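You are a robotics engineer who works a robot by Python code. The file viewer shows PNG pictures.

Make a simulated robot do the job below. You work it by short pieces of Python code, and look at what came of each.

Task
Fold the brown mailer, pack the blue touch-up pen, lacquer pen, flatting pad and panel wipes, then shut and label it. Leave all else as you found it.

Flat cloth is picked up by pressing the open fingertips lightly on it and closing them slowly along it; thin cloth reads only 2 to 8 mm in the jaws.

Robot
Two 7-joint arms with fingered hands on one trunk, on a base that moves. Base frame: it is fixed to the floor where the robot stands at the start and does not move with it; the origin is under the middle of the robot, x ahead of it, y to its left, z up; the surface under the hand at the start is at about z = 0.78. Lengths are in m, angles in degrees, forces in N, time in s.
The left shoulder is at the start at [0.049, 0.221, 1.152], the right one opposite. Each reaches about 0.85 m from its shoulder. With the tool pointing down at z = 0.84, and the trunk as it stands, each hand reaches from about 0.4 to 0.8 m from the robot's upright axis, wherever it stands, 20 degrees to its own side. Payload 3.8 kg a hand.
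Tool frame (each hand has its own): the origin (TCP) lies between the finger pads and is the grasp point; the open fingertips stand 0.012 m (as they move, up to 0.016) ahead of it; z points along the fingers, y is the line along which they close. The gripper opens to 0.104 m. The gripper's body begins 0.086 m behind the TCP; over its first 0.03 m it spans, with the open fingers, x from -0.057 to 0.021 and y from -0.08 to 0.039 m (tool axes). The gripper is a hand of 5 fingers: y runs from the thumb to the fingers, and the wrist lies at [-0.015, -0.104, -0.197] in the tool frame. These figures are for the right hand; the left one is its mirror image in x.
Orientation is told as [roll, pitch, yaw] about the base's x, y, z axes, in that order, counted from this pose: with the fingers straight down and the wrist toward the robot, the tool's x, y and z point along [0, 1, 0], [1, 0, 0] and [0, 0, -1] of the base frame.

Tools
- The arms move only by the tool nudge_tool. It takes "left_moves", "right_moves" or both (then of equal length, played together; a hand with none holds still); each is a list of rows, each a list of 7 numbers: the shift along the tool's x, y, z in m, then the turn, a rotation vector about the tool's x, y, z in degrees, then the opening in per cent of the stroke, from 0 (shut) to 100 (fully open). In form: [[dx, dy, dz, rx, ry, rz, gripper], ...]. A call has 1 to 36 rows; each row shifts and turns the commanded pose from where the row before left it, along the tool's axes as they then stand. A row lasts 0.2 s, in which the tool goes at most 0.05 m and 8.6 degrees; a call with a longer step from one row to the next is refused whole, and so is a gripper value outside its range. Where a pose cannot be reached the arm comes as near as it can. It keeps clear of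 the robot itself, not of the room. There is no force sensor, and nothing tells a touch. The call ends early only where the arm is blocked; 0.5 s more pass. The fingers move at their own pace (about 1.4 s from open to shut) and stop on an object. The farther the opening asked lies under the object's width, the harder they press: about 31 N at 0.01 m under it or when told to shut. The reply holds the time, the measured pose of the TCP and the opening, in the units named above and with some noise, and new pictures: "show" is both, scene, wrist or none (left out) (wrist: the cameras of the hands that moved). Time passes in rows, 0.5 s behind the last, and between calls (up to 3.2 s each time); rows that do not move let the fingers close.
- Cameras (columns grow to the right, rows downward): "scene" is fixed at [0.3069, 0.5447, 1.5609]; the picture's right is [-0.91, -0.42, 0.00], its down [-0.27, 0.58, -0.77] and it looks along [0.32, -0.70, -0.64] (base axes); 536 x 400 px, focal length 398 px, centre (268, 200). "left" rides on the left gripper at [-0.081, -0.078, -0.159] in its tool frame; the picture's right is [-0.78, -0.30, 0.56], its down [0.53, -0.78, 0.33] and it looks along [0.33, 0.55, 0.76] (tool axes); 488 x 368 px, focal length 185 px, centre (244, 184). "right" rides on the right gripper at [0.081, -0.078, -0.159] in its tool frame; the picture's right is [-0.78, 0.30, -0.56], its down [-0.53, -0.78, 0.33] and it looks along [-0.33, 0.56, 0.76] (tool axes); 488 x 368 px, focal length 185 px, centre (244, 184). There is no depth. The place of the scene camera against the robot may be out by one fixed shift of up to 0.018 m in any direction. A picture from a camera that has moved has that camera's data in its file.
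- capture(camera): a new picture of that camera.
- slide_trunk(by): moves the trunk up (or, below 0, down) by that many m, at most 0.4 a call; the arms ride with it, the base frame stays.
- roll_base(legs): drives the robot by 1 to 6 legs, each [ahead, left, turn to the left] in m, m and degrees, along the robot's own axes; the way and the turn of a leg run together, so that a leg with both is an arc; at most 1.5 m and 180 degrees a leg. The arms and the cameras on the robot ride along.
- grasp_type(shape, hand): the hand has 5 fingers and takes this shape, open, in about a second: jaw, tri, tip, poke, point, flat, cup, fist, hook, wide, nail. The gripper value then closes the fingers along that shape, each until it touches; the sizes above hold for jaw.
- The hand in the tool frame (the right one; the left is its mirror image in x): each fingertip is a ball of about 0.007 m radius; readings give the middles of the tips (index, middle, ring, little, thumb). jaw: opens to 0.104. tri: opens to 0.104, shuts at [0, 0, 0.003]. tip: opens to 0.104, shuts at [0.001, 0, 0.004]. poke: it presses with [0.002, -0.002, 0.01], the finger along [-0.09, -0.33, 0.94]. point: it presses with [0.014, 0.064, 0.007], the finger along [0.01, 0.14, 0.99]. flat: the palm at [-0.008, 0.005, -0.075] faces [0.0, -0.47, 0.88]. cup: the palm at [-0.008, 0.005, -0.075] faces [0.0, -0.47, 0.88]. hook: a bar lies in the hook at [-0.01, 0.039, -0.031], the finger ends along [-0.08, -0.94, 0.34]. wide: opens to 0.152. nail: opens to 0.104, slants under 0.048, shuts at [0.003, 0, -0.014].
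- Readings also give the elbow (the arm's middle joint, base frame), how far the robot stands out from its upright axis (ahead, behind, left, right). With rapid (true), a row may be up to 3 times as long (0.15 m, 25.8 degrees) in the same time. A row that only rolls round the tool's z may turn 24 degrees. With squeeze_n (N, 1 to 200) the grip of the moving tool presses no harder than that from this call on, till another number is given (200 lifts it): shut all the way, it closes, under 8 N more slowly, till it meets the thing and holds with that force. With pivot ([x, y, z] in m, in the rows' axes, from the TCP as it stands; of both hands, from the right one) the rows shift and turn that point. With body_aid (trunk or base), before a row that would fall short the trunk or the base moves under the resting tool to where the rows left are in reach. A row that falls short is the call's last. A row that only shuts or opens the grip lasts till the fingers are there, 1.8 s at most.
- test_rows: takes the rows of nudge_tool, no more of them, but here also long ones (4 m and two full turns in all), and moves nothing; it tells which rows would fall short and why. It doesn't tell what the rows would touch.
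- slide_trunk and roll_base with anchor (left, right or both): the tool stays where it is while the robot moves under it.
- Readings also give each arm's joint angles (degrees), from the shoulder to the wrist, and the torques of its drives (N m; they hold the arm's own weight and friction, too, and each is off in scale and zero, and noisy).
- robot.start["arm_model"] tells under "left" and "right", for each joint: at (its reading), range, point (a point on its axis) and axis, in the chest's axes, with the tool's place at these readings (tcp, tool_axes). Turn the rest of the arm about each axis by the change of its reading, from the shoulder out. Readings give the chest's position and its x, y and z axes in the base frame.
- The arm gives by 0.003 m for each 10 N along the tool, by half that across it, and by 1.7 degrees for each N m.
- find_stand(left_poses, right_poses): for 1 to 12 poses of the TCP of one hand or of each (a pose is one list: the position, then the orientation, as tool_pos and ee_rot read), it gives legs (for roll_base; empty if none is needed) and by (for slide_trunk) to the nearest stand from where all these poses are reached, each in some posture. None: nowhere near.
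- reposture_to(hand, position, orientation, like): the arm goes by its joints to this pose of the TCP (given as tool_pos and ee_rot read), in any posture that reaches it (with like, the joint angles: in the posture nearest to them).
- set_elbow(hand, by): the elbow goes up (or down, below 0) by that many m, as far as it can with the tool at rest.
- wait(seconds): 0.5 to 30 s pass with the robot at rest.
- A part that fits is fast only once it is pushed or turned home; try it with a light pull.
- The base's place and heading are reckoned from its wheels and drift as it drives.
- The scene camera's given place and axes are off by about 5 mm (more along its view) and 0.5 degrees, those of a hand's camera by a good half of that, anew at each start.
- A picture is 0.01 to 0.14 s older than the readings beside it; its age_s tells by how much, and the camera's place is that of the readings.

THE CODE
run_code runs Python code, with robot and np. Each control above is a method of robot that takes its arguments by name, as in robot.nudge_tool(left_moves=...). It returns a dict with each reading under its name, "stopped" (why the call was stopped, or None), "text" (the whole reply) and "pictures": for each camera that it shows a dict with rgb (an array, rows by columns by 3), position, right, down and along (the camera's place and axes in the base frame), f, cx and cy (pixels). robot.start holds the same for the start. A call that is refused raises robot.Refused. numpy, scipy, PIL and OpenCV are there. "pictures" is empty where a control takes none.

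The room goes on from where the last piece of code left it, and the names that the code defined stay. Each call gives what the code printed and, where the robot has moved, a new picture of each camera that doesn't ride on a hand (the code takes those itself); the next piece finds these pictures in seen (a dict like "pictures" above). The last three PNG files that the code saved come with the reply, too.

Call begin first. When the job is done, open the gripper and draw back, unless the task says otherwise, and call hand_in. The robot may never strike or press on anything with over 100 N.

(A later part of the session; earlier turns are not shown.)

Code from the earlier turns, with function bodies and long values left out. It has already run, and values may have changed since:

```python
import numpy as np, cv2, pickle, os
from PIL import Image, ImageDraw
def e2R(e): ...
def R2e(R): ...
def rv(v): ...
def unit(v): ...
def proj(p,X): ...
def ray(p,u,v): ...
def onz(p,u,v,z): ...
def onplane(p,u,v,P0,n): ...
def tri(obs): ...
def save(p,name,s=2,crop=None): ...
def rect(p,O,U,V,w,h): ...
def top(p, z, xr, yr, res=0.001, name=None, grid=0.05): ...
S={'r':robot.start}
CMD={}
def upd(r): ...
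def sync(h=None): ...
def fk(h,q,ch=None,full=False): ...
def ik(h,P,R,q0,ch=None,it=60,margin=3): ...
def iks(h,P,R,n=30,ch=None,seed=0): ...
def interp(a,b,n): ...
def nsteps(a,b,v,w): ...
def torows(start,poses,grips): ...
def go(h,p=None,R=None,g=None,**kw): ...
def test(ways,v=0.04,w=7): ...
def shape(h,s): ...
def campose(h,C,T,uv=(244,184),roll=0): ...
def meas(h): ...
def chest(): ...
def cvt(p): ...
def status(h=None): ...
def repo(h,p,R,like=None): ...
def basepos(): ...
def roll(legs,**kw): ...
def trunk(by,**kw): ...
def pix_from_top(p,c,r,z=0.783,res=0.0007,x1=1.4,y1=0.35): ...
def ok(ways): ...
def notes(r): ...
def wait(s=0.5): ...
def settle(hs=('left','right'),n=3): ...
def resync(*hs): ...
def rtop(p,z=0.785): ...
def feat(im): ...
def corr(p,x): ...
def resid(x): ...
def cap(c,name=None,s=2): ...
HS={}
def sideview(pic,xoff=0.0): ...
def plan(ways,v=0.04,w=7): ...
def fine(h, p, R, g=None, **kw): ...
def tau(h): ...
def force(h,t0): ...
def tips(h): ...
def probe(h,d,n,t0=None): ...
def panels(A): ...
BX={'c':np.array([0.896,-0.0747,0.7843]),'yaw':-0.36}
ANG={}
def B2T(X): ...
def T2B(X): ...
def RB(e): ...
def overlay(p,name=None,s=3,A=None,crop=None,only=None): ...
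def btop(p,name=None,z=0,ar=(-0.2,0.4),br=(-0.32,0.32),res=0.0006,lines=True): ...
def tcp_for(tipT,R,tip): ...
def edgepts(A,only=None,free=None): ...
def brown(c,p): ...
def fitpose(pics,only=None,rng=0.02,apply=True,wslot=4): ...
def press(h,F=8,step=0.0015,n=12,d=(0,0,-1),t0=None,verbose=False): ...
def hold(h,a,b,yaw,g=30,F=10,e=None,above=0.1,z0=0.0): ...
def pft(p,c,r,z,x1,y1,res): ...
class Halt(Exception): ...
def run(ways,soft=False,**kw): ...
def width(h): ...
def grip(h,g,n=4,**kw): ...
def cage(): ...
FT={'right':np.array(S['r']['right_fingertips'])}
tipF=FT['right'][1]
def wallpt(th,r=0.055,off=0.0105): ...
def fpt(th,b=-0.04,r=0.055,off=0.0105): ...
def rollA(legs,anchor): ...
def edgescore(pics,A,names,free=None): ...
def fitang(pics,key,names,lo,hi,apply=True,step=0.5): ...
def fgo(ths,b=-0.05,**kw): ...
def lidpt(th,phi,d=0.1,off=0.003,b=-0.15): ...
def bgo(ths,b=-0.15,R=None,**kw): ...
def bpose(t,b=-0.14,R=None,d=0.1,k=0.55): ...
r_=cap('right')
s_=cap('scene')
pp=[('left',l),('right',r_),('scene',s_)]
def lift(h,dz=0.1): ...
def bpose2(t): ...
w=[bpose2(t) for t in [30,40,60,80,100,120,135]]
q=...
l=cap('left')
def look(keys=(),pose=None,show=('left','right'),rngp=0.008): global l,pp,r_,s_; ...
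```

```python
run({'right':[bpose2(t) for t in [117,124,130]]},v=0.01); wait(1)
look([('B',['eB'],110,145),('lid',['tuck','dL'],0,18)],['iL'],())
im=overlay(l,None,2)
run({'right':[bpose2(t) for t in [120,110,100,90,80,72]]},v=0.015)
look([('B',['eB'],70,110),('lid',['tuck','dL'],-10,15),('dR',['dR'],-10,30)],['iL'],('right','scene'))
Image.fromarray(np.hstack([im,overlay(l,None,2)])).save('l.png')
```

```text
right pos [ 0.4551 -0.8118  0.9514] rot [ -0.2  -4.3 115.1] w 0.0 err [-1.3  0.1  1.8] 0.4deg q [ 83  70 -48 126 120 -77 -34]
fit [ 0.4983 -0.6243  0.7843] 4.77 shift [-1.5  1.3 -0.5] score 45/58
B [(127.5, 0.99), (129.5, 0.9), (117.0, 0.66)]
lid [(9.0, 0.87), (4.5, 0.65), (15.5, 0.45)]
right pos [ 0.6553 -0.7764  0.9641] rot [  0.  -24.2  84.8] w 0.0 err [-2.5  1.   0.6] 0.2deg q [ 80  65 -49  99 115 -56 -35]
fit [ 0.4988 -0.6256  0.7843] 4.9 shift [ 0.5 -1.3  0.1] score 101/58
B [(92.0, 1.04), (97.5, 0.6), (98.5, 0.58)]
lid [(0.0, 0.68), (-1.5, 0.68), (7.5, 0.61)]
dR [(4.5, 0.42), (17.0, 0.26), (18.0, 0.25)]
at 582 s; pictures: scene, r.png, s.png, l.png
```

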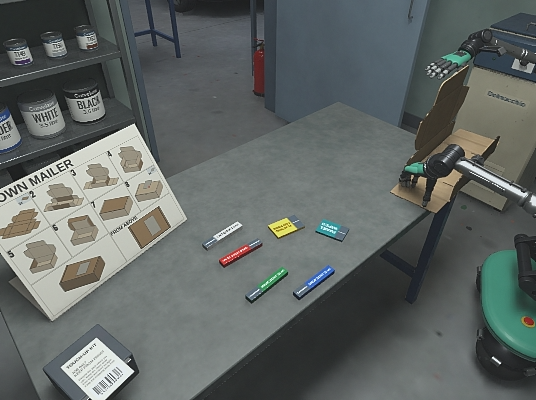

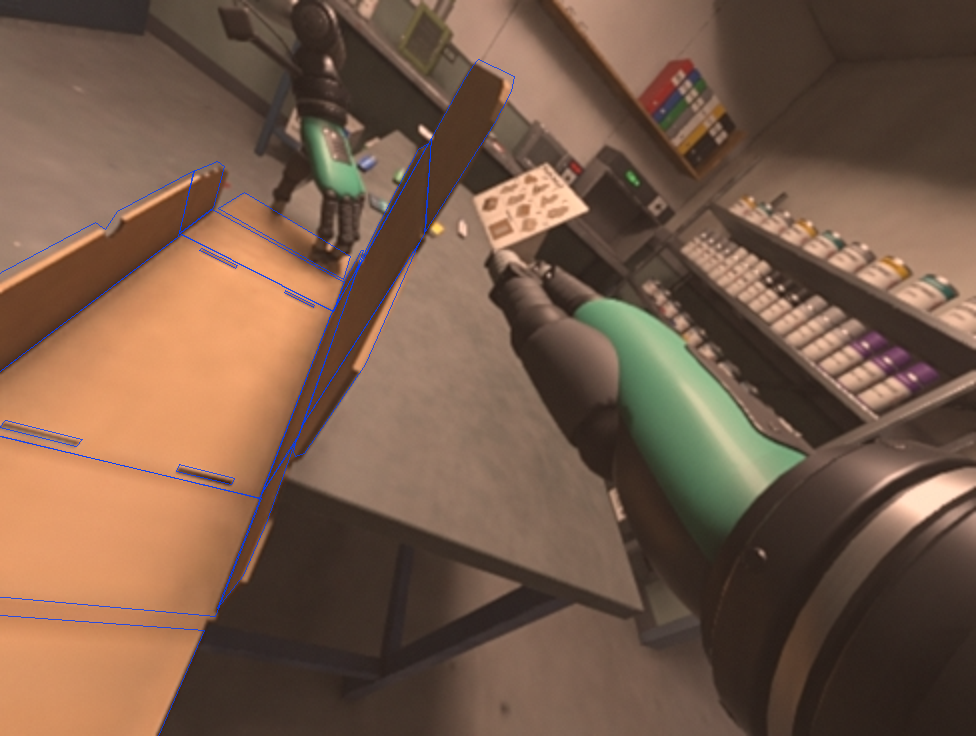

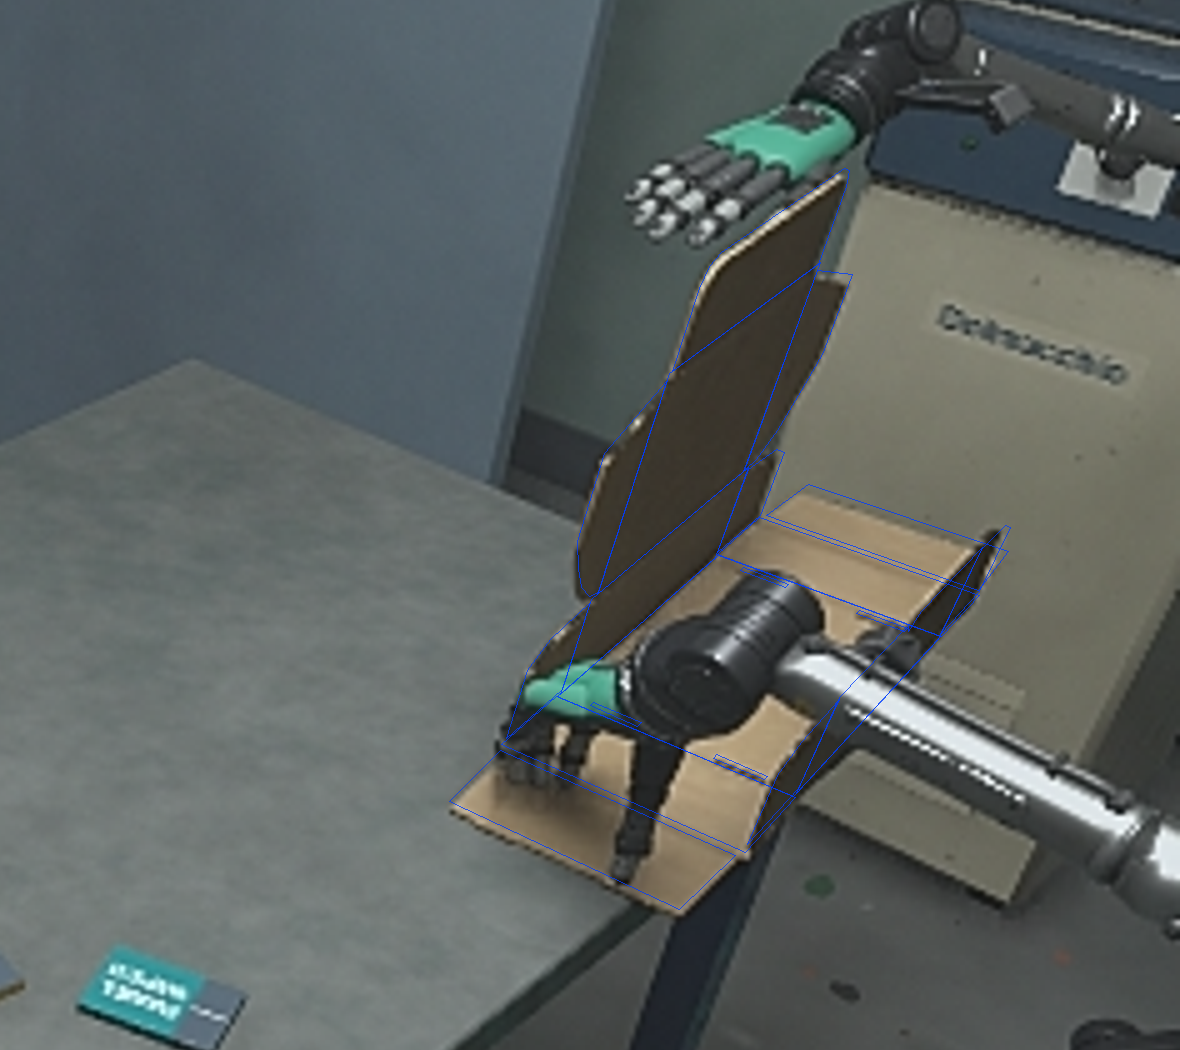

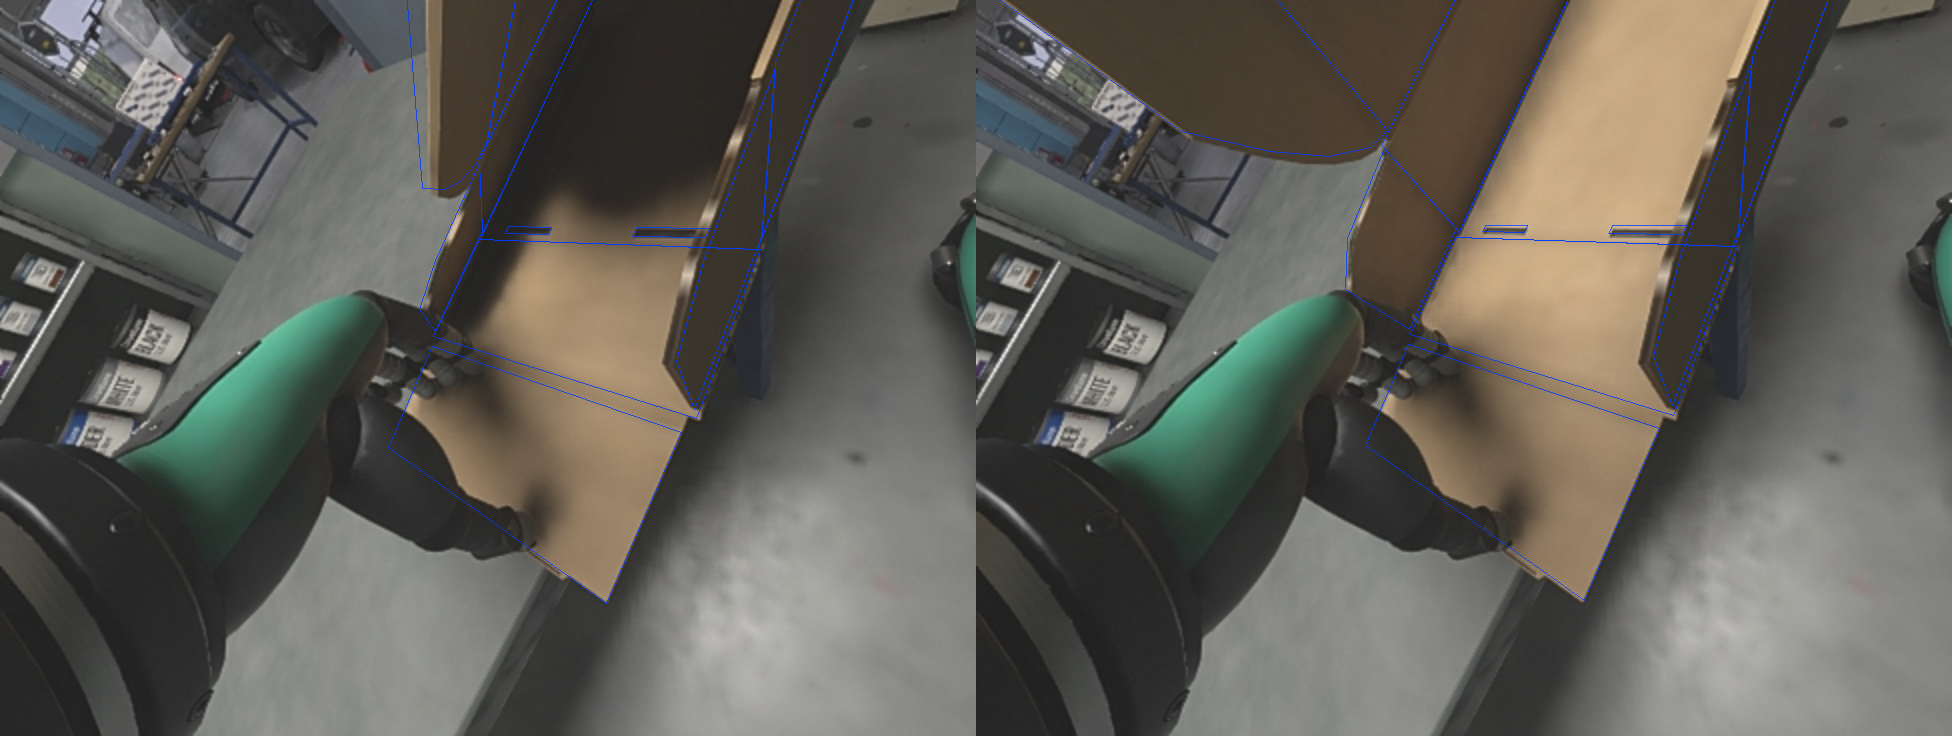

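```python
lib10=r'''
SH={}
for (sh,g),(pic,m,ft) in HS.items(): SH[(sh,g)]=np.array(ft)*[-1,1,1]   # as for the right hand
def jawtips(g):
    ks=[0,40,100]; A=np.array([SH[('jaw',k)] for k in ks]); return np.array([[np.interp(g,ks,A[:,i,j]) for j in range(3)] for i in range(5)])
MCP=np.array([[0.008,0.025,-0.085],[-0.011,0.028,-0.083],[-0.028,0.024,-0.085],[-0.044,0.016,-0.089],[0.008,-0.025,-0.095]])
FL=[0.094,0.100,0.096,0.084,0.106]
def spheres(h,ft):
    # ft in right-hand convention
    out=[];nm=[]
    for i in range(5):
        a,b=MCP[i],ft[i]; d=np.linalg.norm(b-a); L=max(FL[i],d); e=(b-a)/d
        n=np.cross([1,0,0],e)*(-1 if i<4 else 1); n=n/np.linalg.norm(n)
        k=(a+b)/2+n*np.sqrt(max((L/2)**2-(d/2)**2,0))*0.9
        r0,r1=(0.0095,0.009) if i<4 else (0.015,0.011)
        for t in [0,.33,.66,1]: out.append(np.r_[a+(k-a)*t,r0+(r1-r0)*t]); nm.append('f%d'%i)
        for t in [.3,.6]: out.append(np.r_[k+(b-k)*t,0.008]); nm.append('f%d'%i if t<.5 else 'd%d'%i)
        out.append(np.r_[b,0.007]); nm.append('t%d'%i)
    for t in [0.1,.35,.6,.85]:
        for x in [0.006,-0.015,-0.04]: out.append([x,0.025-0.08*t,-0.085-0.043*t,0.014]); nm.append('palm')
    out+= [[-0.015,-0.072,-0.147,0.038],[-0.015,-0.104,-0.197,0.04],[0.086,-0.086,-0.17,0.022],[0.045,-0.09,-0.17,0.012]]; nm+=['wrist','wrist','cam','cam']
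    out=np.array(out,float)
    if h=='left': out[:,0]*=-1
    return out,nm
def polydist(Q,P,T):
    q=(Q-T[1])@T[0]; p=((P-T[1])@T[0])[:,:2]; q2=q[:,:2]
    a=p; b=np.roll(p,-1,0); ab=b-a
    t=np.clip(((q2[:,None]-a)*ab).sum(-1)/(ab*ab).sum(-1),0,1); de=np.linalg.norm(q2[:,None]-(a+t[...,None]*ab),axis=-1).min(1)
    ins=np.array([cv2.pointPolygonTest((p*1e4).astype(np.float32),(float(x*1e4),float(y*1e4)),False)>=0 for x,y in q2])
    de[ins]=0; dz=np.maximum(np.abs(q[:,2]+0.0015)-0.0015,0)
    return np.hypot(de,dz)
def clear(h,p,R,ft,A=None,skip=(),thr=0.006,table=True):
    Sx,nm=spheres(h,ft); W=p+Sx[:,:3]@R.T; Q=T2B(W); res=[]
    for n,(P,T) in panels(ANG if A is None else A).items():
        if n.startswith('slot'): continue
        d=polydist(Q,P,T)-Sx[:,3]
        best={}
        for i in np.where(d<thr)[0]:
            if (n,nm[i]) in skip: continue
            best[nm[i]]=min(best.get(nm[i],1),d[i])
        res+=['%s-%s:%.0f'%(n,k,v*1000) for k,v in best.items()]
    if table:
        d=np.linalg.norm(np.c_[np.maximum(0.423-W[:,0],0),np.maximum(-0.715-W[:,1],0),np.maximum(W[:,2]-0.7805,0)],axis=1)-Sx[:,3]
        if d.min()<thr: res.append('table-%s:%.0f'%(nm[d.argmin()],d.min()*1000))
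    return res
def handgap(pl,Rl,fl,pr,Rr,fr):
    a,na=spheres('left',fl); b,nb=spheres('right',fr)
    D=np.linalg.norm((pl+a[:,:3]@Rl.T)[:,None]-(pr+b[:,:3]@Rr.T),axis=-1)-a[:,3:4]-b[:,3]
    i,j=np.unravel_index(D.argmin(),D.shape); return '%s/%s:%.0f'%(na[i],nb[j],D.min()*1000)
def mir(h,v): return np.array(v)*([-1,1,1] if h=='left' else [1,1,1])
def earpose(h,front,psi,yaw,pitch=-20,r=0.057,z=0.033,off=0.0105):
    s=1 if h=='left' else -1; f=-1 if front else 1; t=np.radians(psi)
    X=np.array([f*0.081,s*0.122,z])+r*np.array([-f*np.sin(t),s*np.cos(t),0])+off*np.array([f*np.cos(t),s*np.sin(t),0])
    R=RB([0,pitch,-s*yaw]); return tcp_for(B2T(X),R,mir(h,SH[('point',100)][0])),R
'''
open('lib10.py','w').write(lib10); exec(lib10)
ANG.update(B=91,lid=0,dR=5,F=88); PT=SH[('point',100)]
Hp,HR=B2T([-0.015,0.055,0.011]),RB([0,0,-65]); print('H',clear('left',Hp,HR,jawtips(50)))
yawF=lambda psi:np.interp(psi,[0,130],[45,105]); yawB=lambda psi:np.interp(psi,[0,45,90,135],[105,85,65,52])
for front,yf,key in [(True,yawF,'eFR'),(False,yawB,'eBR')]:
    q=S['r']['right_joint angles']
    for psi in [-15,0,30,60,90,110,135]:
        p,R=earpose('right',front,psi,yf(psi)); q,e=ik('right',p,R,q)
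        print(key,psi,clear('right',p,R,PT,{**ANG,key:max(psi,0)}),handgap(Hp,HR,jawtips(50),p,R,PT),np.round(q),round(e,4))
```

```text
H ['base-t0:0', 'base-t1:-0', 'base-t2:2', 'base-t4:1', 'table-t1:4']
eFR -15 [] f0/t0:199 [ 48. 100. -90. 141. -79. -23. 142.] 0.1287
eFR 0 ['eFR-d0:5', 'eFR-t0:-1'] f0/t0:197 [ 44. 102. -80. 141. -73. -18. 143.] 0.1202
eFR 30 ['eFR-t0:-0'] f0/t0:184 [ 61. 105. -79. 141. -65.   5. 139.] 0.0626
eFR 60 ['eFR-t0:-0'] f0/t0:162 [ 61. 101. -71. 141. -70.  14. 142.] 0.0049
eFR 90 ['eFR-t0:0'] f0/t0:133 [ 69.  88. -71. 129. -58.  30. 126.] 0.0
eFR 110 ['eFR-t0:1'] f0/t0:113 [ 70.  79. -70. 121. -55.  40. 120.] 0.0
eFR 135 ['eFR-t0:1'] f0/t0:93 [ 72.  70. -69. 115. -55.  48. 116.] 0.0
eBR -15 [] f1/t0:192 [ 67.  59. -51.  79. 126. -75. -79.] 0.0
eBR 0 ['eBR-d0:5', 'eBR-t0:1'] f1/t0:190 [ 65.  62. -50.  83. 128. -74. -79.] 0.0
eBR 30 ['eBR-t0:1'] f1/t0:179 [ 54.  78. -49. 105. 131. -51. -70.] 0.0
eBR 60 ['eBR-t0:1'] f1/t0:158 [ 49.  89. -50. 123. 124. -29. -54.] 0.0
eBR 90 ['eBR-t0:0'] f1/t0:130 [ 46.  91. -50. 136.  69. -19.   8.] 0.0
eBR 110 ['eBR-t0:0'] f1/t0:111 [ 46.  86. -51. 140.  43. -27.  35.] 0.0001
eBR 135 ['eBR-t0:0'] f1/t0:89 [ 46.  76. -51. 141.  29. -41.  48.] 0.0004
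at 582 s; pictures: none, as the robot has not moved
```

```python
lift('left',0.12)
go('right',CMD['right'][0]+[0.0,-0.16,-0.03],RB([0,-20,95]))
roll([[-0.04,0,0]])
shape('right','point'); wait(1.5); sync()
go('left',B2T([-0.04,0.10,0.13]),RB([0,0,-60]),50)
look([],['iL','eF'],())
hold('left',-0.015,0.055,-65,g=50,F=12,above=0.12)
p,R=earpose('right',False,-18,105)
w=[(p+[0,-0.06,0.06],R),(p,R)]
assert ok({'right':w}); run({'right':w[:1]}); fine('right',p,R); print(S['r']['right_fingertips'][0],PT[0])
look([('B',['eB'],80,100),('F',['F','eF'],80,100)],['slot'])
```

```text
right pos [ 0.6573 -0.9375  0.934 ] rot [  0.  -20.1  99.7] w 0.0 err [-0.5 -0.1  0.5] 0.2deg q [ 69  77 -41  87 134 -81 -68]
base [ 0.0076 -0.8652 25.2   ] stopped None
left pos [ 0.452  -0.5304  0.9126] rot [  0.2   0.  -55.1] w 0.0528 err [ 1.6 -1.1 -1.7] 0.2deg q [ 90  48 -58  96 102 -80 -34]
fit [ 0.5008 -0.6264  0.7843] 4.7 shift [ 2.  -0.8 -0.2] score 69/108
left at [ 0.4822 -0.5732  0.8069] [  0.    0.  -60.1] err [ 0.8 -0.4  0.6] q [ 82  40 -64  91  96 -71 -41]
left pressed cmd [ 0.4822 -0.5732  0.7839] meas [ 0.484  -0.5728  0.7949] F [  0.9  -0.9 -15.5] steps 9
right pos [ 0.654  -0.8985  0.8548] rot [ -0.2 -20.2 109.8] w 0.0 err [-3.   1.6 -0.7] 0.3deg q [ 72  57 -45  69 124 -88 -79]
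right at [ 0.6547 -0.8386  0.7958] [ -0.1 -20.2 109.7] err [-2.3  1.6  0.3] q [ 71  49 -48  64 120 -81 -82]
[0.0136, 0.0627, -0.0001] [ 0.0149  0.0626 -0.0004]
fit [ 0.4988 -0.6275  0.7843] 4.95 shift [-2.1 -1.   0.3] score 94/1
B [(90.0, 1.06), (93.5, 0.77), (97.5, 0.73)]
F [(88.5, 1.23), (90.5, 1.16), (94.5, 1.02)]
at 605 s; pictures: scene, l.png, r.png
```

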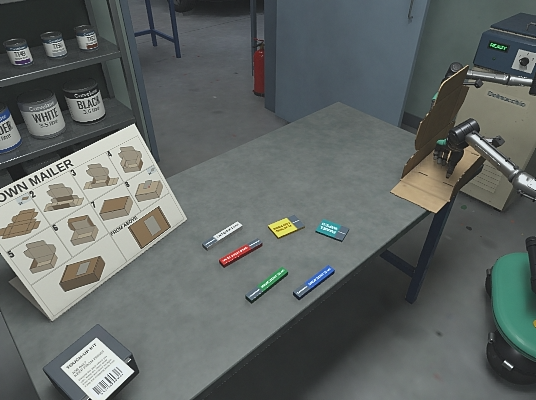

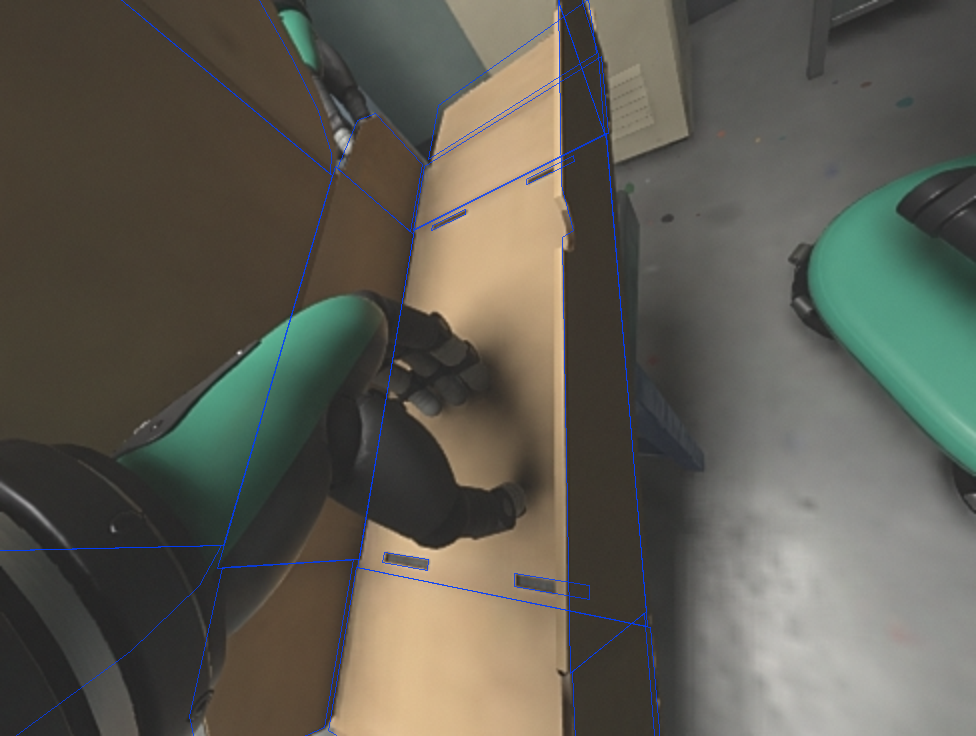

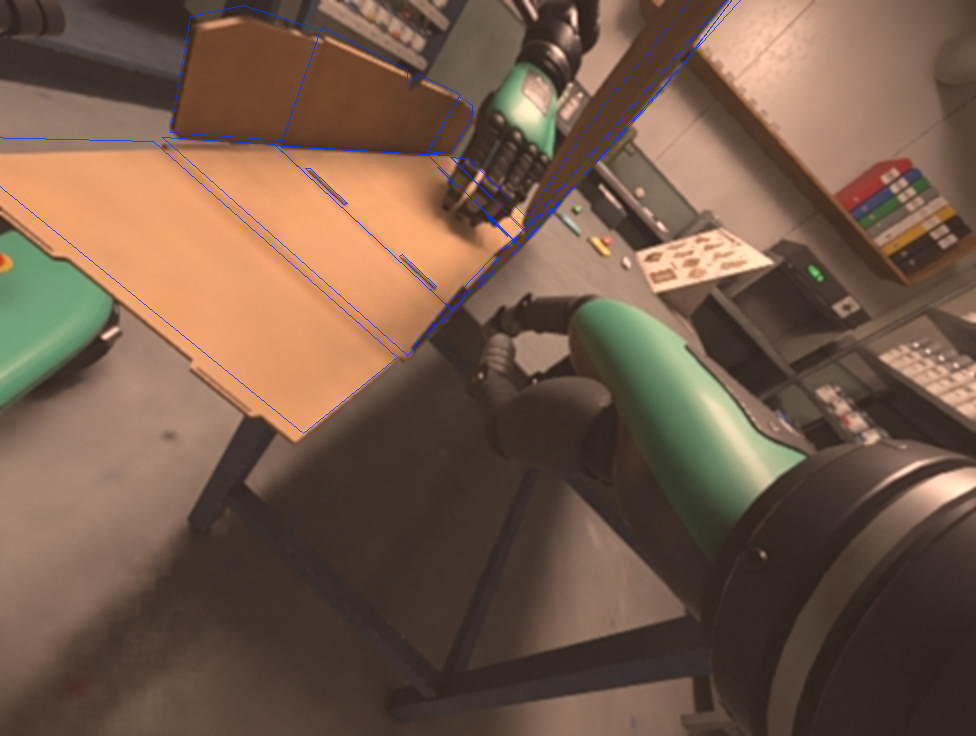

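```python
def eargo(h,front,psis,**kw):
    yf=yawF if front else yawB
    return run({h:[earpose(h,front,p,yf(p)) for p in psis]},v=0.012,w=5,**kw)
assert ok({'right':[earpose('right',False,p,yawB(p)) for p in [0,20,40,60,80,100,120,135]]})
eargo('right',False,[0,15,30,45,60])
look([('eBR',['eBR'],30,80)],None,()); im0=overlay(l,None,2)
eargo('right',False,[75,90,105,120])
look([('eBR',['eBR'],90,140)],None,()); im1=overlay(l,None,2)
eargo('right',False,[105,90,75,60])
look([('eBR',['eBR'],50,120),('B',['eBL','dL'],80,100)],None,('right',)); im2=overlay(l,None,2)
Image.fromarray(np.hstack([np.array(i.crop((200,0,750,500))) for i in (im0,im1,im2)])).save('l.png')
```

```text
right pos [ 0.5592 -0.8447  0.7951] rot [ -0.1 -19.8  83.2] w 0.0961 err [ 2.  -1.4 -0.4] 0.3deg q [ 48  79 -45 114 117 -36 -50]
eBR [(55.5, 1.24), (50.5, 1.11), (52.5, 1.1)]
right pos [ 0.5213 -0.7877  0.7967] rot [ -0.2 -19.8  61.4] w 0.0 err [ 2.5 -1.6  1.2] 0.3deg q [ 51  76 -52 133  44 -34  32]
eBR [(118.5, 1.48), (115.5, 1.35), (93.5, 1.06)]
right pos [ 0.5586 -0.8447  0.7967] rot [  0.2 -19.8  83.2] w 0.0 err [ 1.4 -1.4  1.2] 0.3deg q [ 53  81 -51 114 119 -35 -51]
eBR [(72.0, 1.66), (75.0, 1.65), (74.0, 1.64)]
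B [(88.5, 0.8), (93.5, 0.54), (95.5, 0.53)]
at 612 s; pictures: scene, r.png, l.png
```

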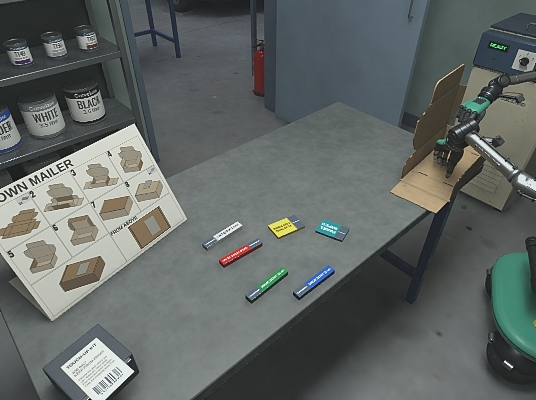

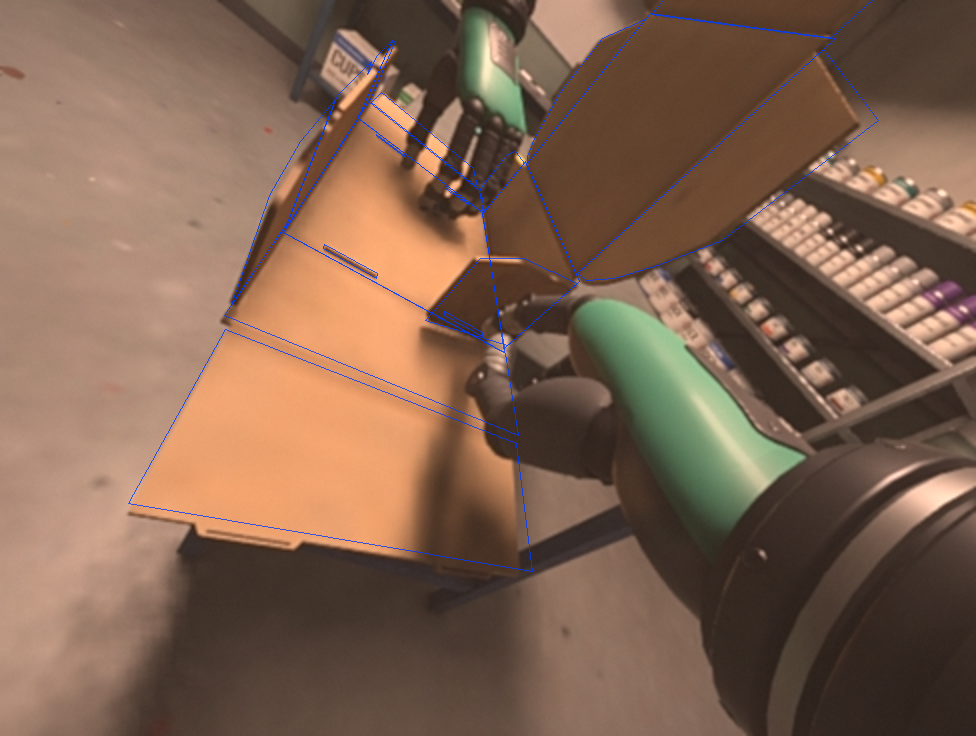

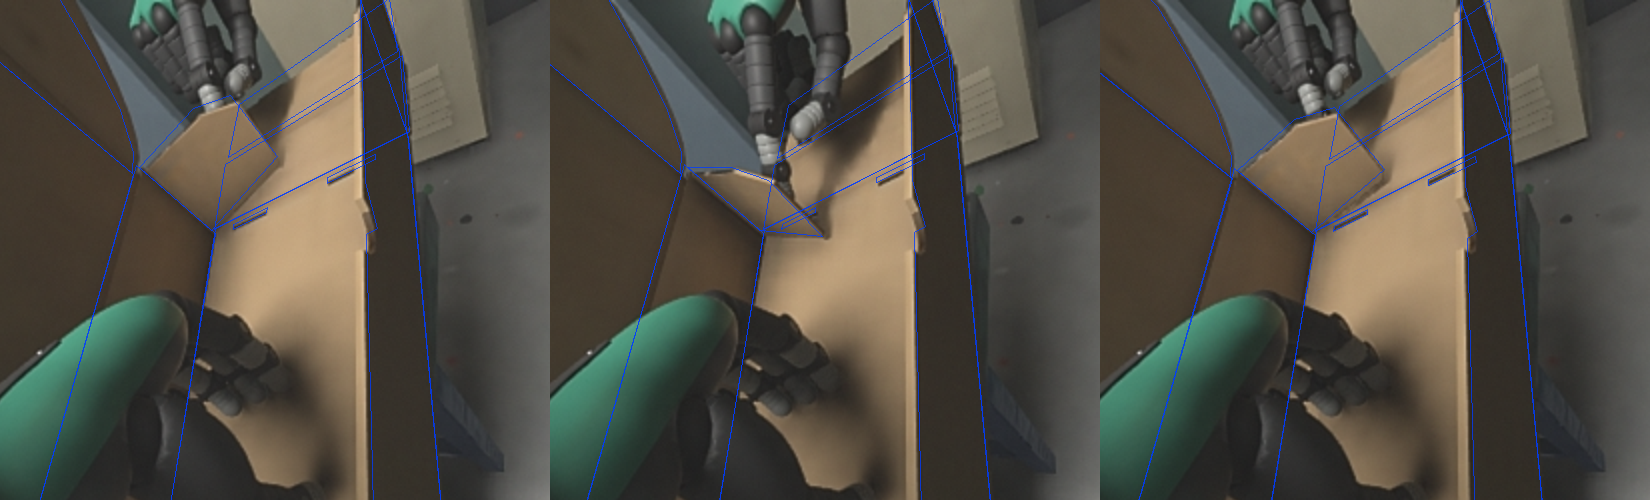

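```python
eargo('right',False,[75,90,105,120,130,138]); wait(1)
look([('eBR',['eBR'],110,160)],None,()); im1=overlay(l,None,2)
eargo('right',False,[125,105,90,75,65])
look([('B',['eBL','dL'],80,100),('eBR',['eBR'],60,120)],None,('right',)); im2=overlay(l,None,2)
Image.fromarray(np.hstack([np.array(i.crop((200,0,750,500))) for i in (im1,im2)])).save('l.png')
```

```text
right pos [ 0.5241 -0.7697  0.796 ] rot [ -0.1 -20.   56.8] w 0.0961 err [ 2.4 -1.6  0.5] 0.2deg q [ 53  70 -55 132  35 -40  41]
eBR [(126.5, 1.17), (127.5, 1.16), (129.0, 1.14)]
right pos [ 0.5526 -0.8413  0.796 ] rot [ -0.2 -19.6  80.9] w 0.0001 err [ 1.2 -1.4  0.5] 0.5deg q [ 57  82 -55 117 115 -31 -45]
B [(84.0, 0.81), (87.0, 0.6), (88.0, 0.6)]
eBR [(100.5, 1.17), (99.0, 1.15), (91.0, 1.07)]
at 619 s; pictures: scene, r.png, l.png
```

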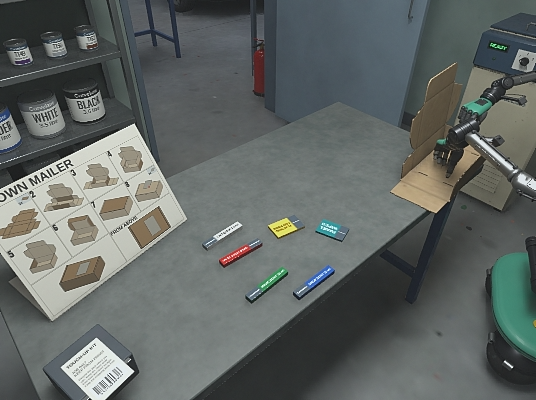

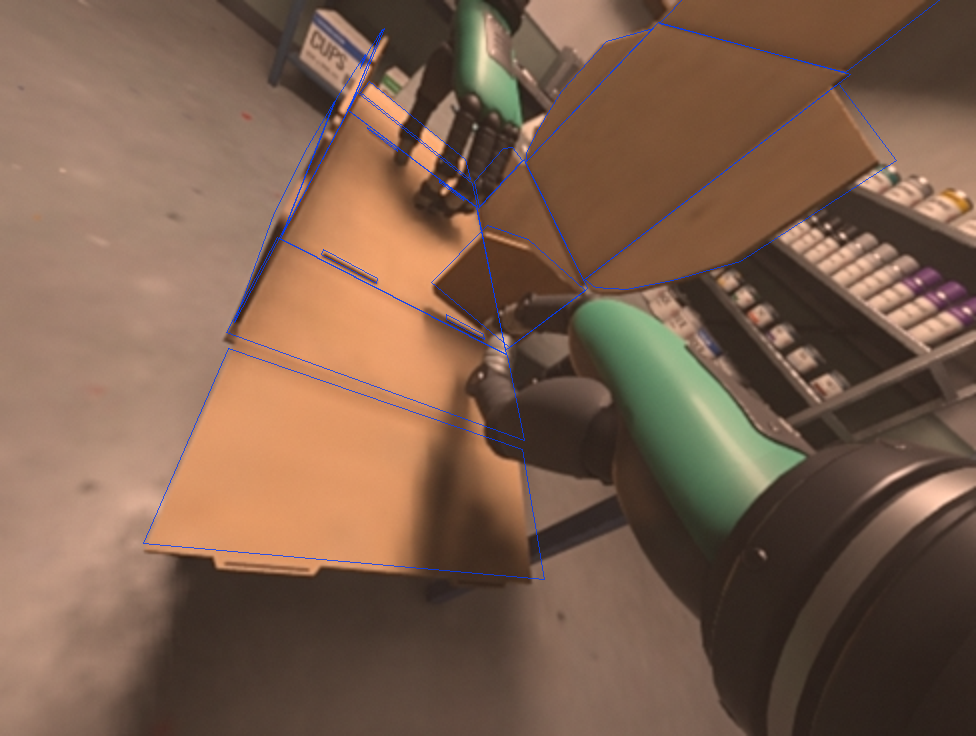

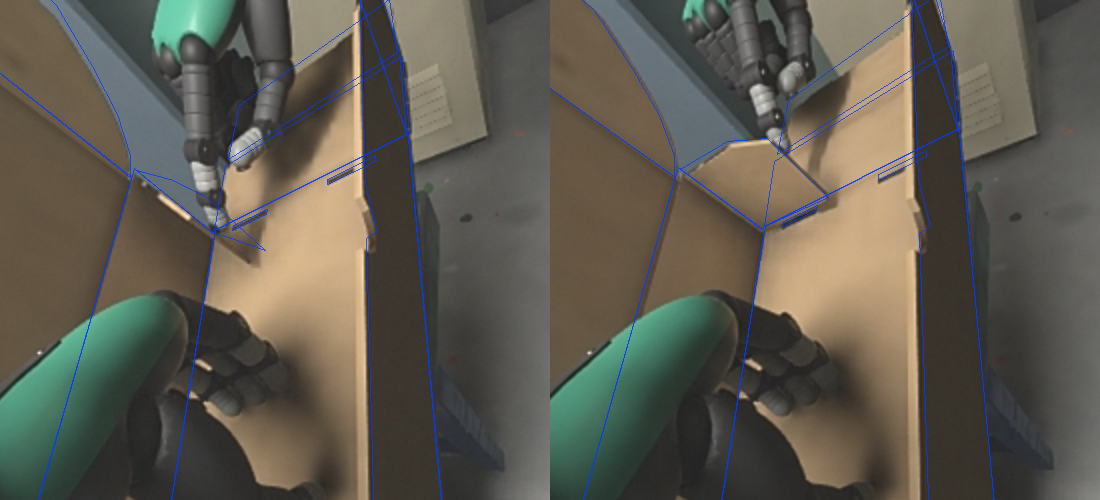

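```python
def fit2(pics,k1,r1,k2,r2,names,step=1.,apply=True):
    best=sorted([(edgescore(pics,{**ANG,k1:a,k2:b},names),a,b) for a in np.arange(r1[0],r1[1]+.1,step) for b in np.arange(r2[0],r2[1]+.1,step)],reverse=True)
    print([(round(float(s),2),float(a),float(b)) for s,a,b in best[:5]])
    if apply: ANG[k1]=float(best[0][1]); ANG[k2]=float(best[0][2])
go('right',CMD['right'][0]+[-0.01,-0.03,0.06],RB([0,-5,60])); wait(3)
l=cap('left'); r_=cap('right')
fit2([('left',l)],'B',(80,92),'eBR',(80,110),['eBR'])
overlay(l,'l.png',7,crop=(140,50,290,170))
keep=dict(BX); fitpose([('right',r_)],only=['slot'],rng=0.006)
fit2([('right',r_)],'B',(80,92),'eBR',(80,110),['eBR']); overlay(r_,'r.png',5,crop=(100,50,340,240)); BX.update(keep)
```

```text
right pos [ 0.5433 -0.8719  0.8557] rot [-0.3 -4.9 65. ] w 0.0001 err [ 1.9 -2.   0.2] 0.3deg q [ 67  86 -51 128  87 -51   1]
[(0.94, 85.0, 100.0), (0.93, 86.0, 98.0), (0.92, 86.0, 101.0), (0.91, 84.0, 100.0), (0.9, 85.0, 101.0)]
fit [ 0.4998 -0.6291  0.7843] 4.6 shift [ 1.  -1.7 -0.4] score 48/1
[(0.98, 86.0, 95.0), (0.97, 86.0, 97.0), (0.96, 84.0, 94.0), (0.96, 86.0, 96.0), (0.96, 85.0, 94.0)]
at 624 s; pictures: scene, l.png, r.png
```

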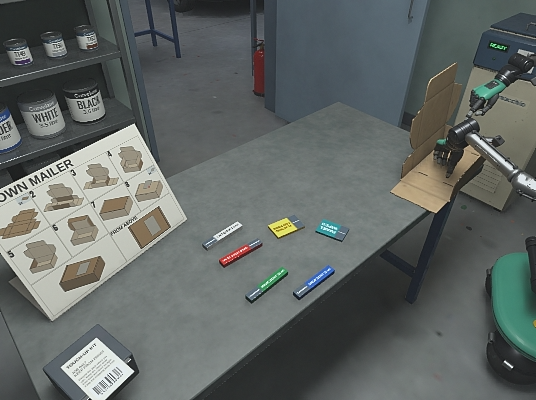

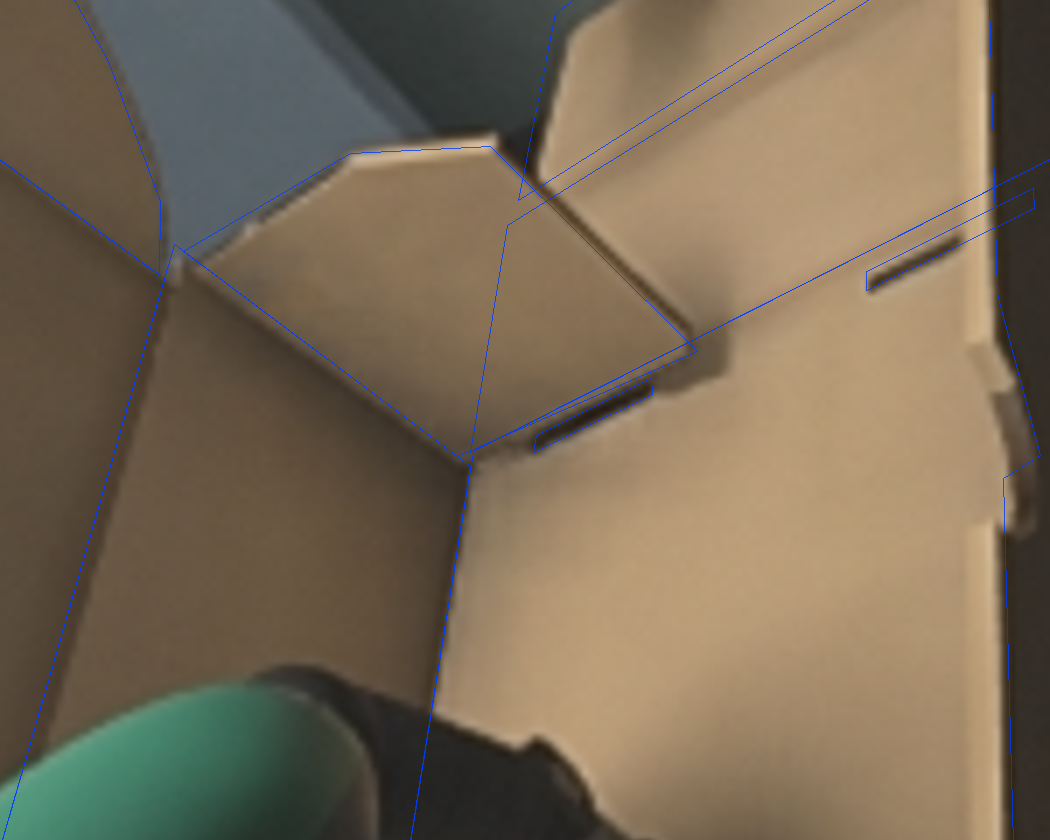

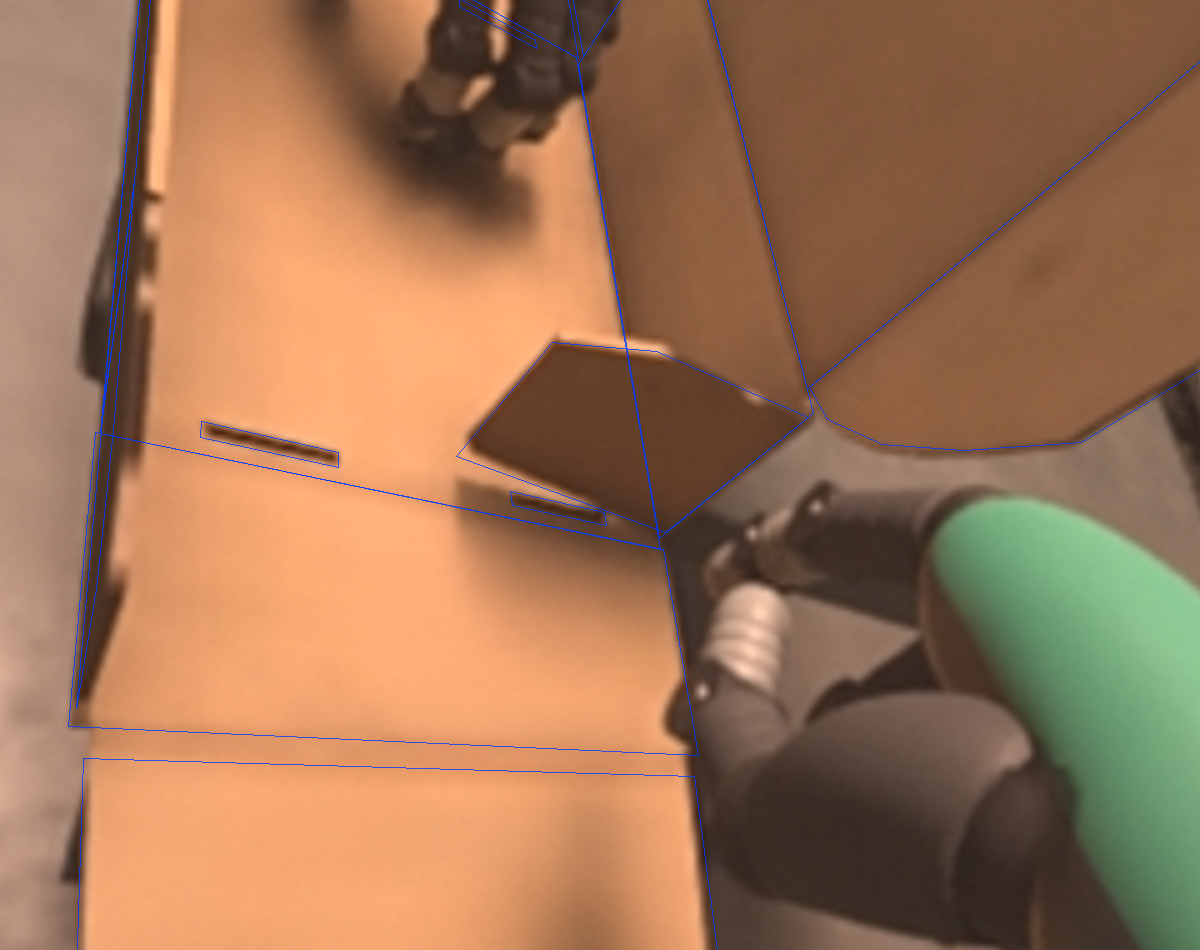

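```python
ANG.update(B=85,eBR=97)
def earin(h,front,psi,yaw=30,z=0.05): return earpose(h,front,psi,yaw,pitch=12,r=0.06,z=z,off=-0.0085)
for psi in [112,97,72]:
    p,R=earin('right',False,psi); print(psi,clear('right',p,R,PT,{**ANG,'eBR':min(psi,97)}),handgap(*meas('left'),jawtips(50),p,R,PT),np.round(ik('right',p,R,S['r']['right_joint angles'])[0]))
p,R=earin('right',False,112)
w=[(p+[0,-0.05,0.06],R),(p+[0,0,0.05],R),(p,R)]; print(ok({'right':w}))
```

```text
112 [] f1/t0:88 [ 78.  46. -58. 122.  59. -96.  54.]
97 ['eBR-f0:6', 'eBR-d0:-2', 'eBR-t0:1'] f1/t0:102 [ 77.  50. -57. 125.  60. -95.  54.]
72 ['eBR-d0:1', 'eBR-t0:3'] f1/t0:128 [ 76.  56. -55. 128.  62. -93.  53.]
True
at 624 s; pictures: scene
```

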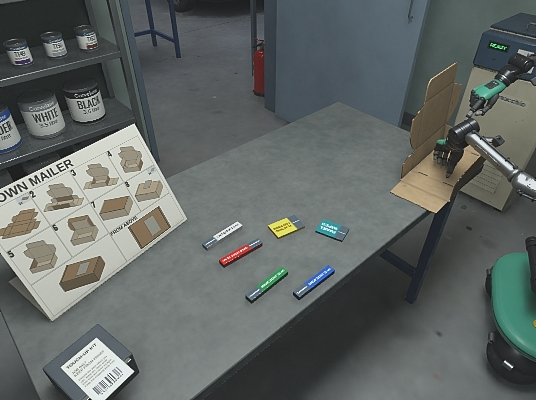

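```python
run({'right':w[:2]}); fine('right',p,R)
run({'right':[earin('right',False,x) for x in [100,88,78,70]]},v=0.008)
l=cap('left'); im1=overlay(l,None,4,crop=(140,30,290,170)); fit2([('left',l)],'B',(80,94),'eBR',(55,90),['eBR'],apply=False)
run({'right':[earin('right',False,x) for x in [85,100,110]]+[(p+[0,0,0.06],R),(p+[0,-0.07,0.07],R)]},v=0.012)
l=cap('left'); r_=cap('right')
fit2([('left',l)],'B',(80,94),'eBR',(80,110),['eBR'])
Image.fromarray(np.hstack([im1,overlay(l,None,4,crop=(140,30,290,170))])).save('l.png'); overlay(r_,'r.png',3);
```

```text
right pos [ 0.4939 -0.766   0.8975] rot [-0.3 12.5 34.8] w 0.0001 err [ 0.5 -2.4  0.6] 0.6deg q [ 88  46 -59 121  67 -99  55]
right at [ 0.4923 -0.7617  0.8466] [-0.2 11.7 35. ] err [-1.1  1.9 -0.3] q [ 83  48 -64 123  61 -92  56]
right pos [ 0.489  -0.8059  0.8487] rot [ 0.3 12.1 35.1] w 0.0001 err [-1.2  1.1  1.8] 0.3deg q [ 81  58 -60 129  65 -90  54]
[(0.87, 85.0, 77.0), (0.86, 85.0, 78.0), (0.85, 86.0, 77.0), (0.84, 85.0, 76.0), (0.84, 85.0, 79.0)]
right pos [ 0.4933 -0.834   0.9165] rot [ 0.3 12.1 35.1] w 0.0001 err [-0.1 -0.4 -0.4] 0.3deg q [ 86  61 -52 129  75 -97  51]
[(0.88, 88.0, 90.0), (0.86, 87.0, 89.0), (0.86, 86.0, 89.0), (0.86, 89.0, 91.0), (0.86, 85.0, 92.0)]
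at 634 s; pictures: scene, l.png, r.png
```

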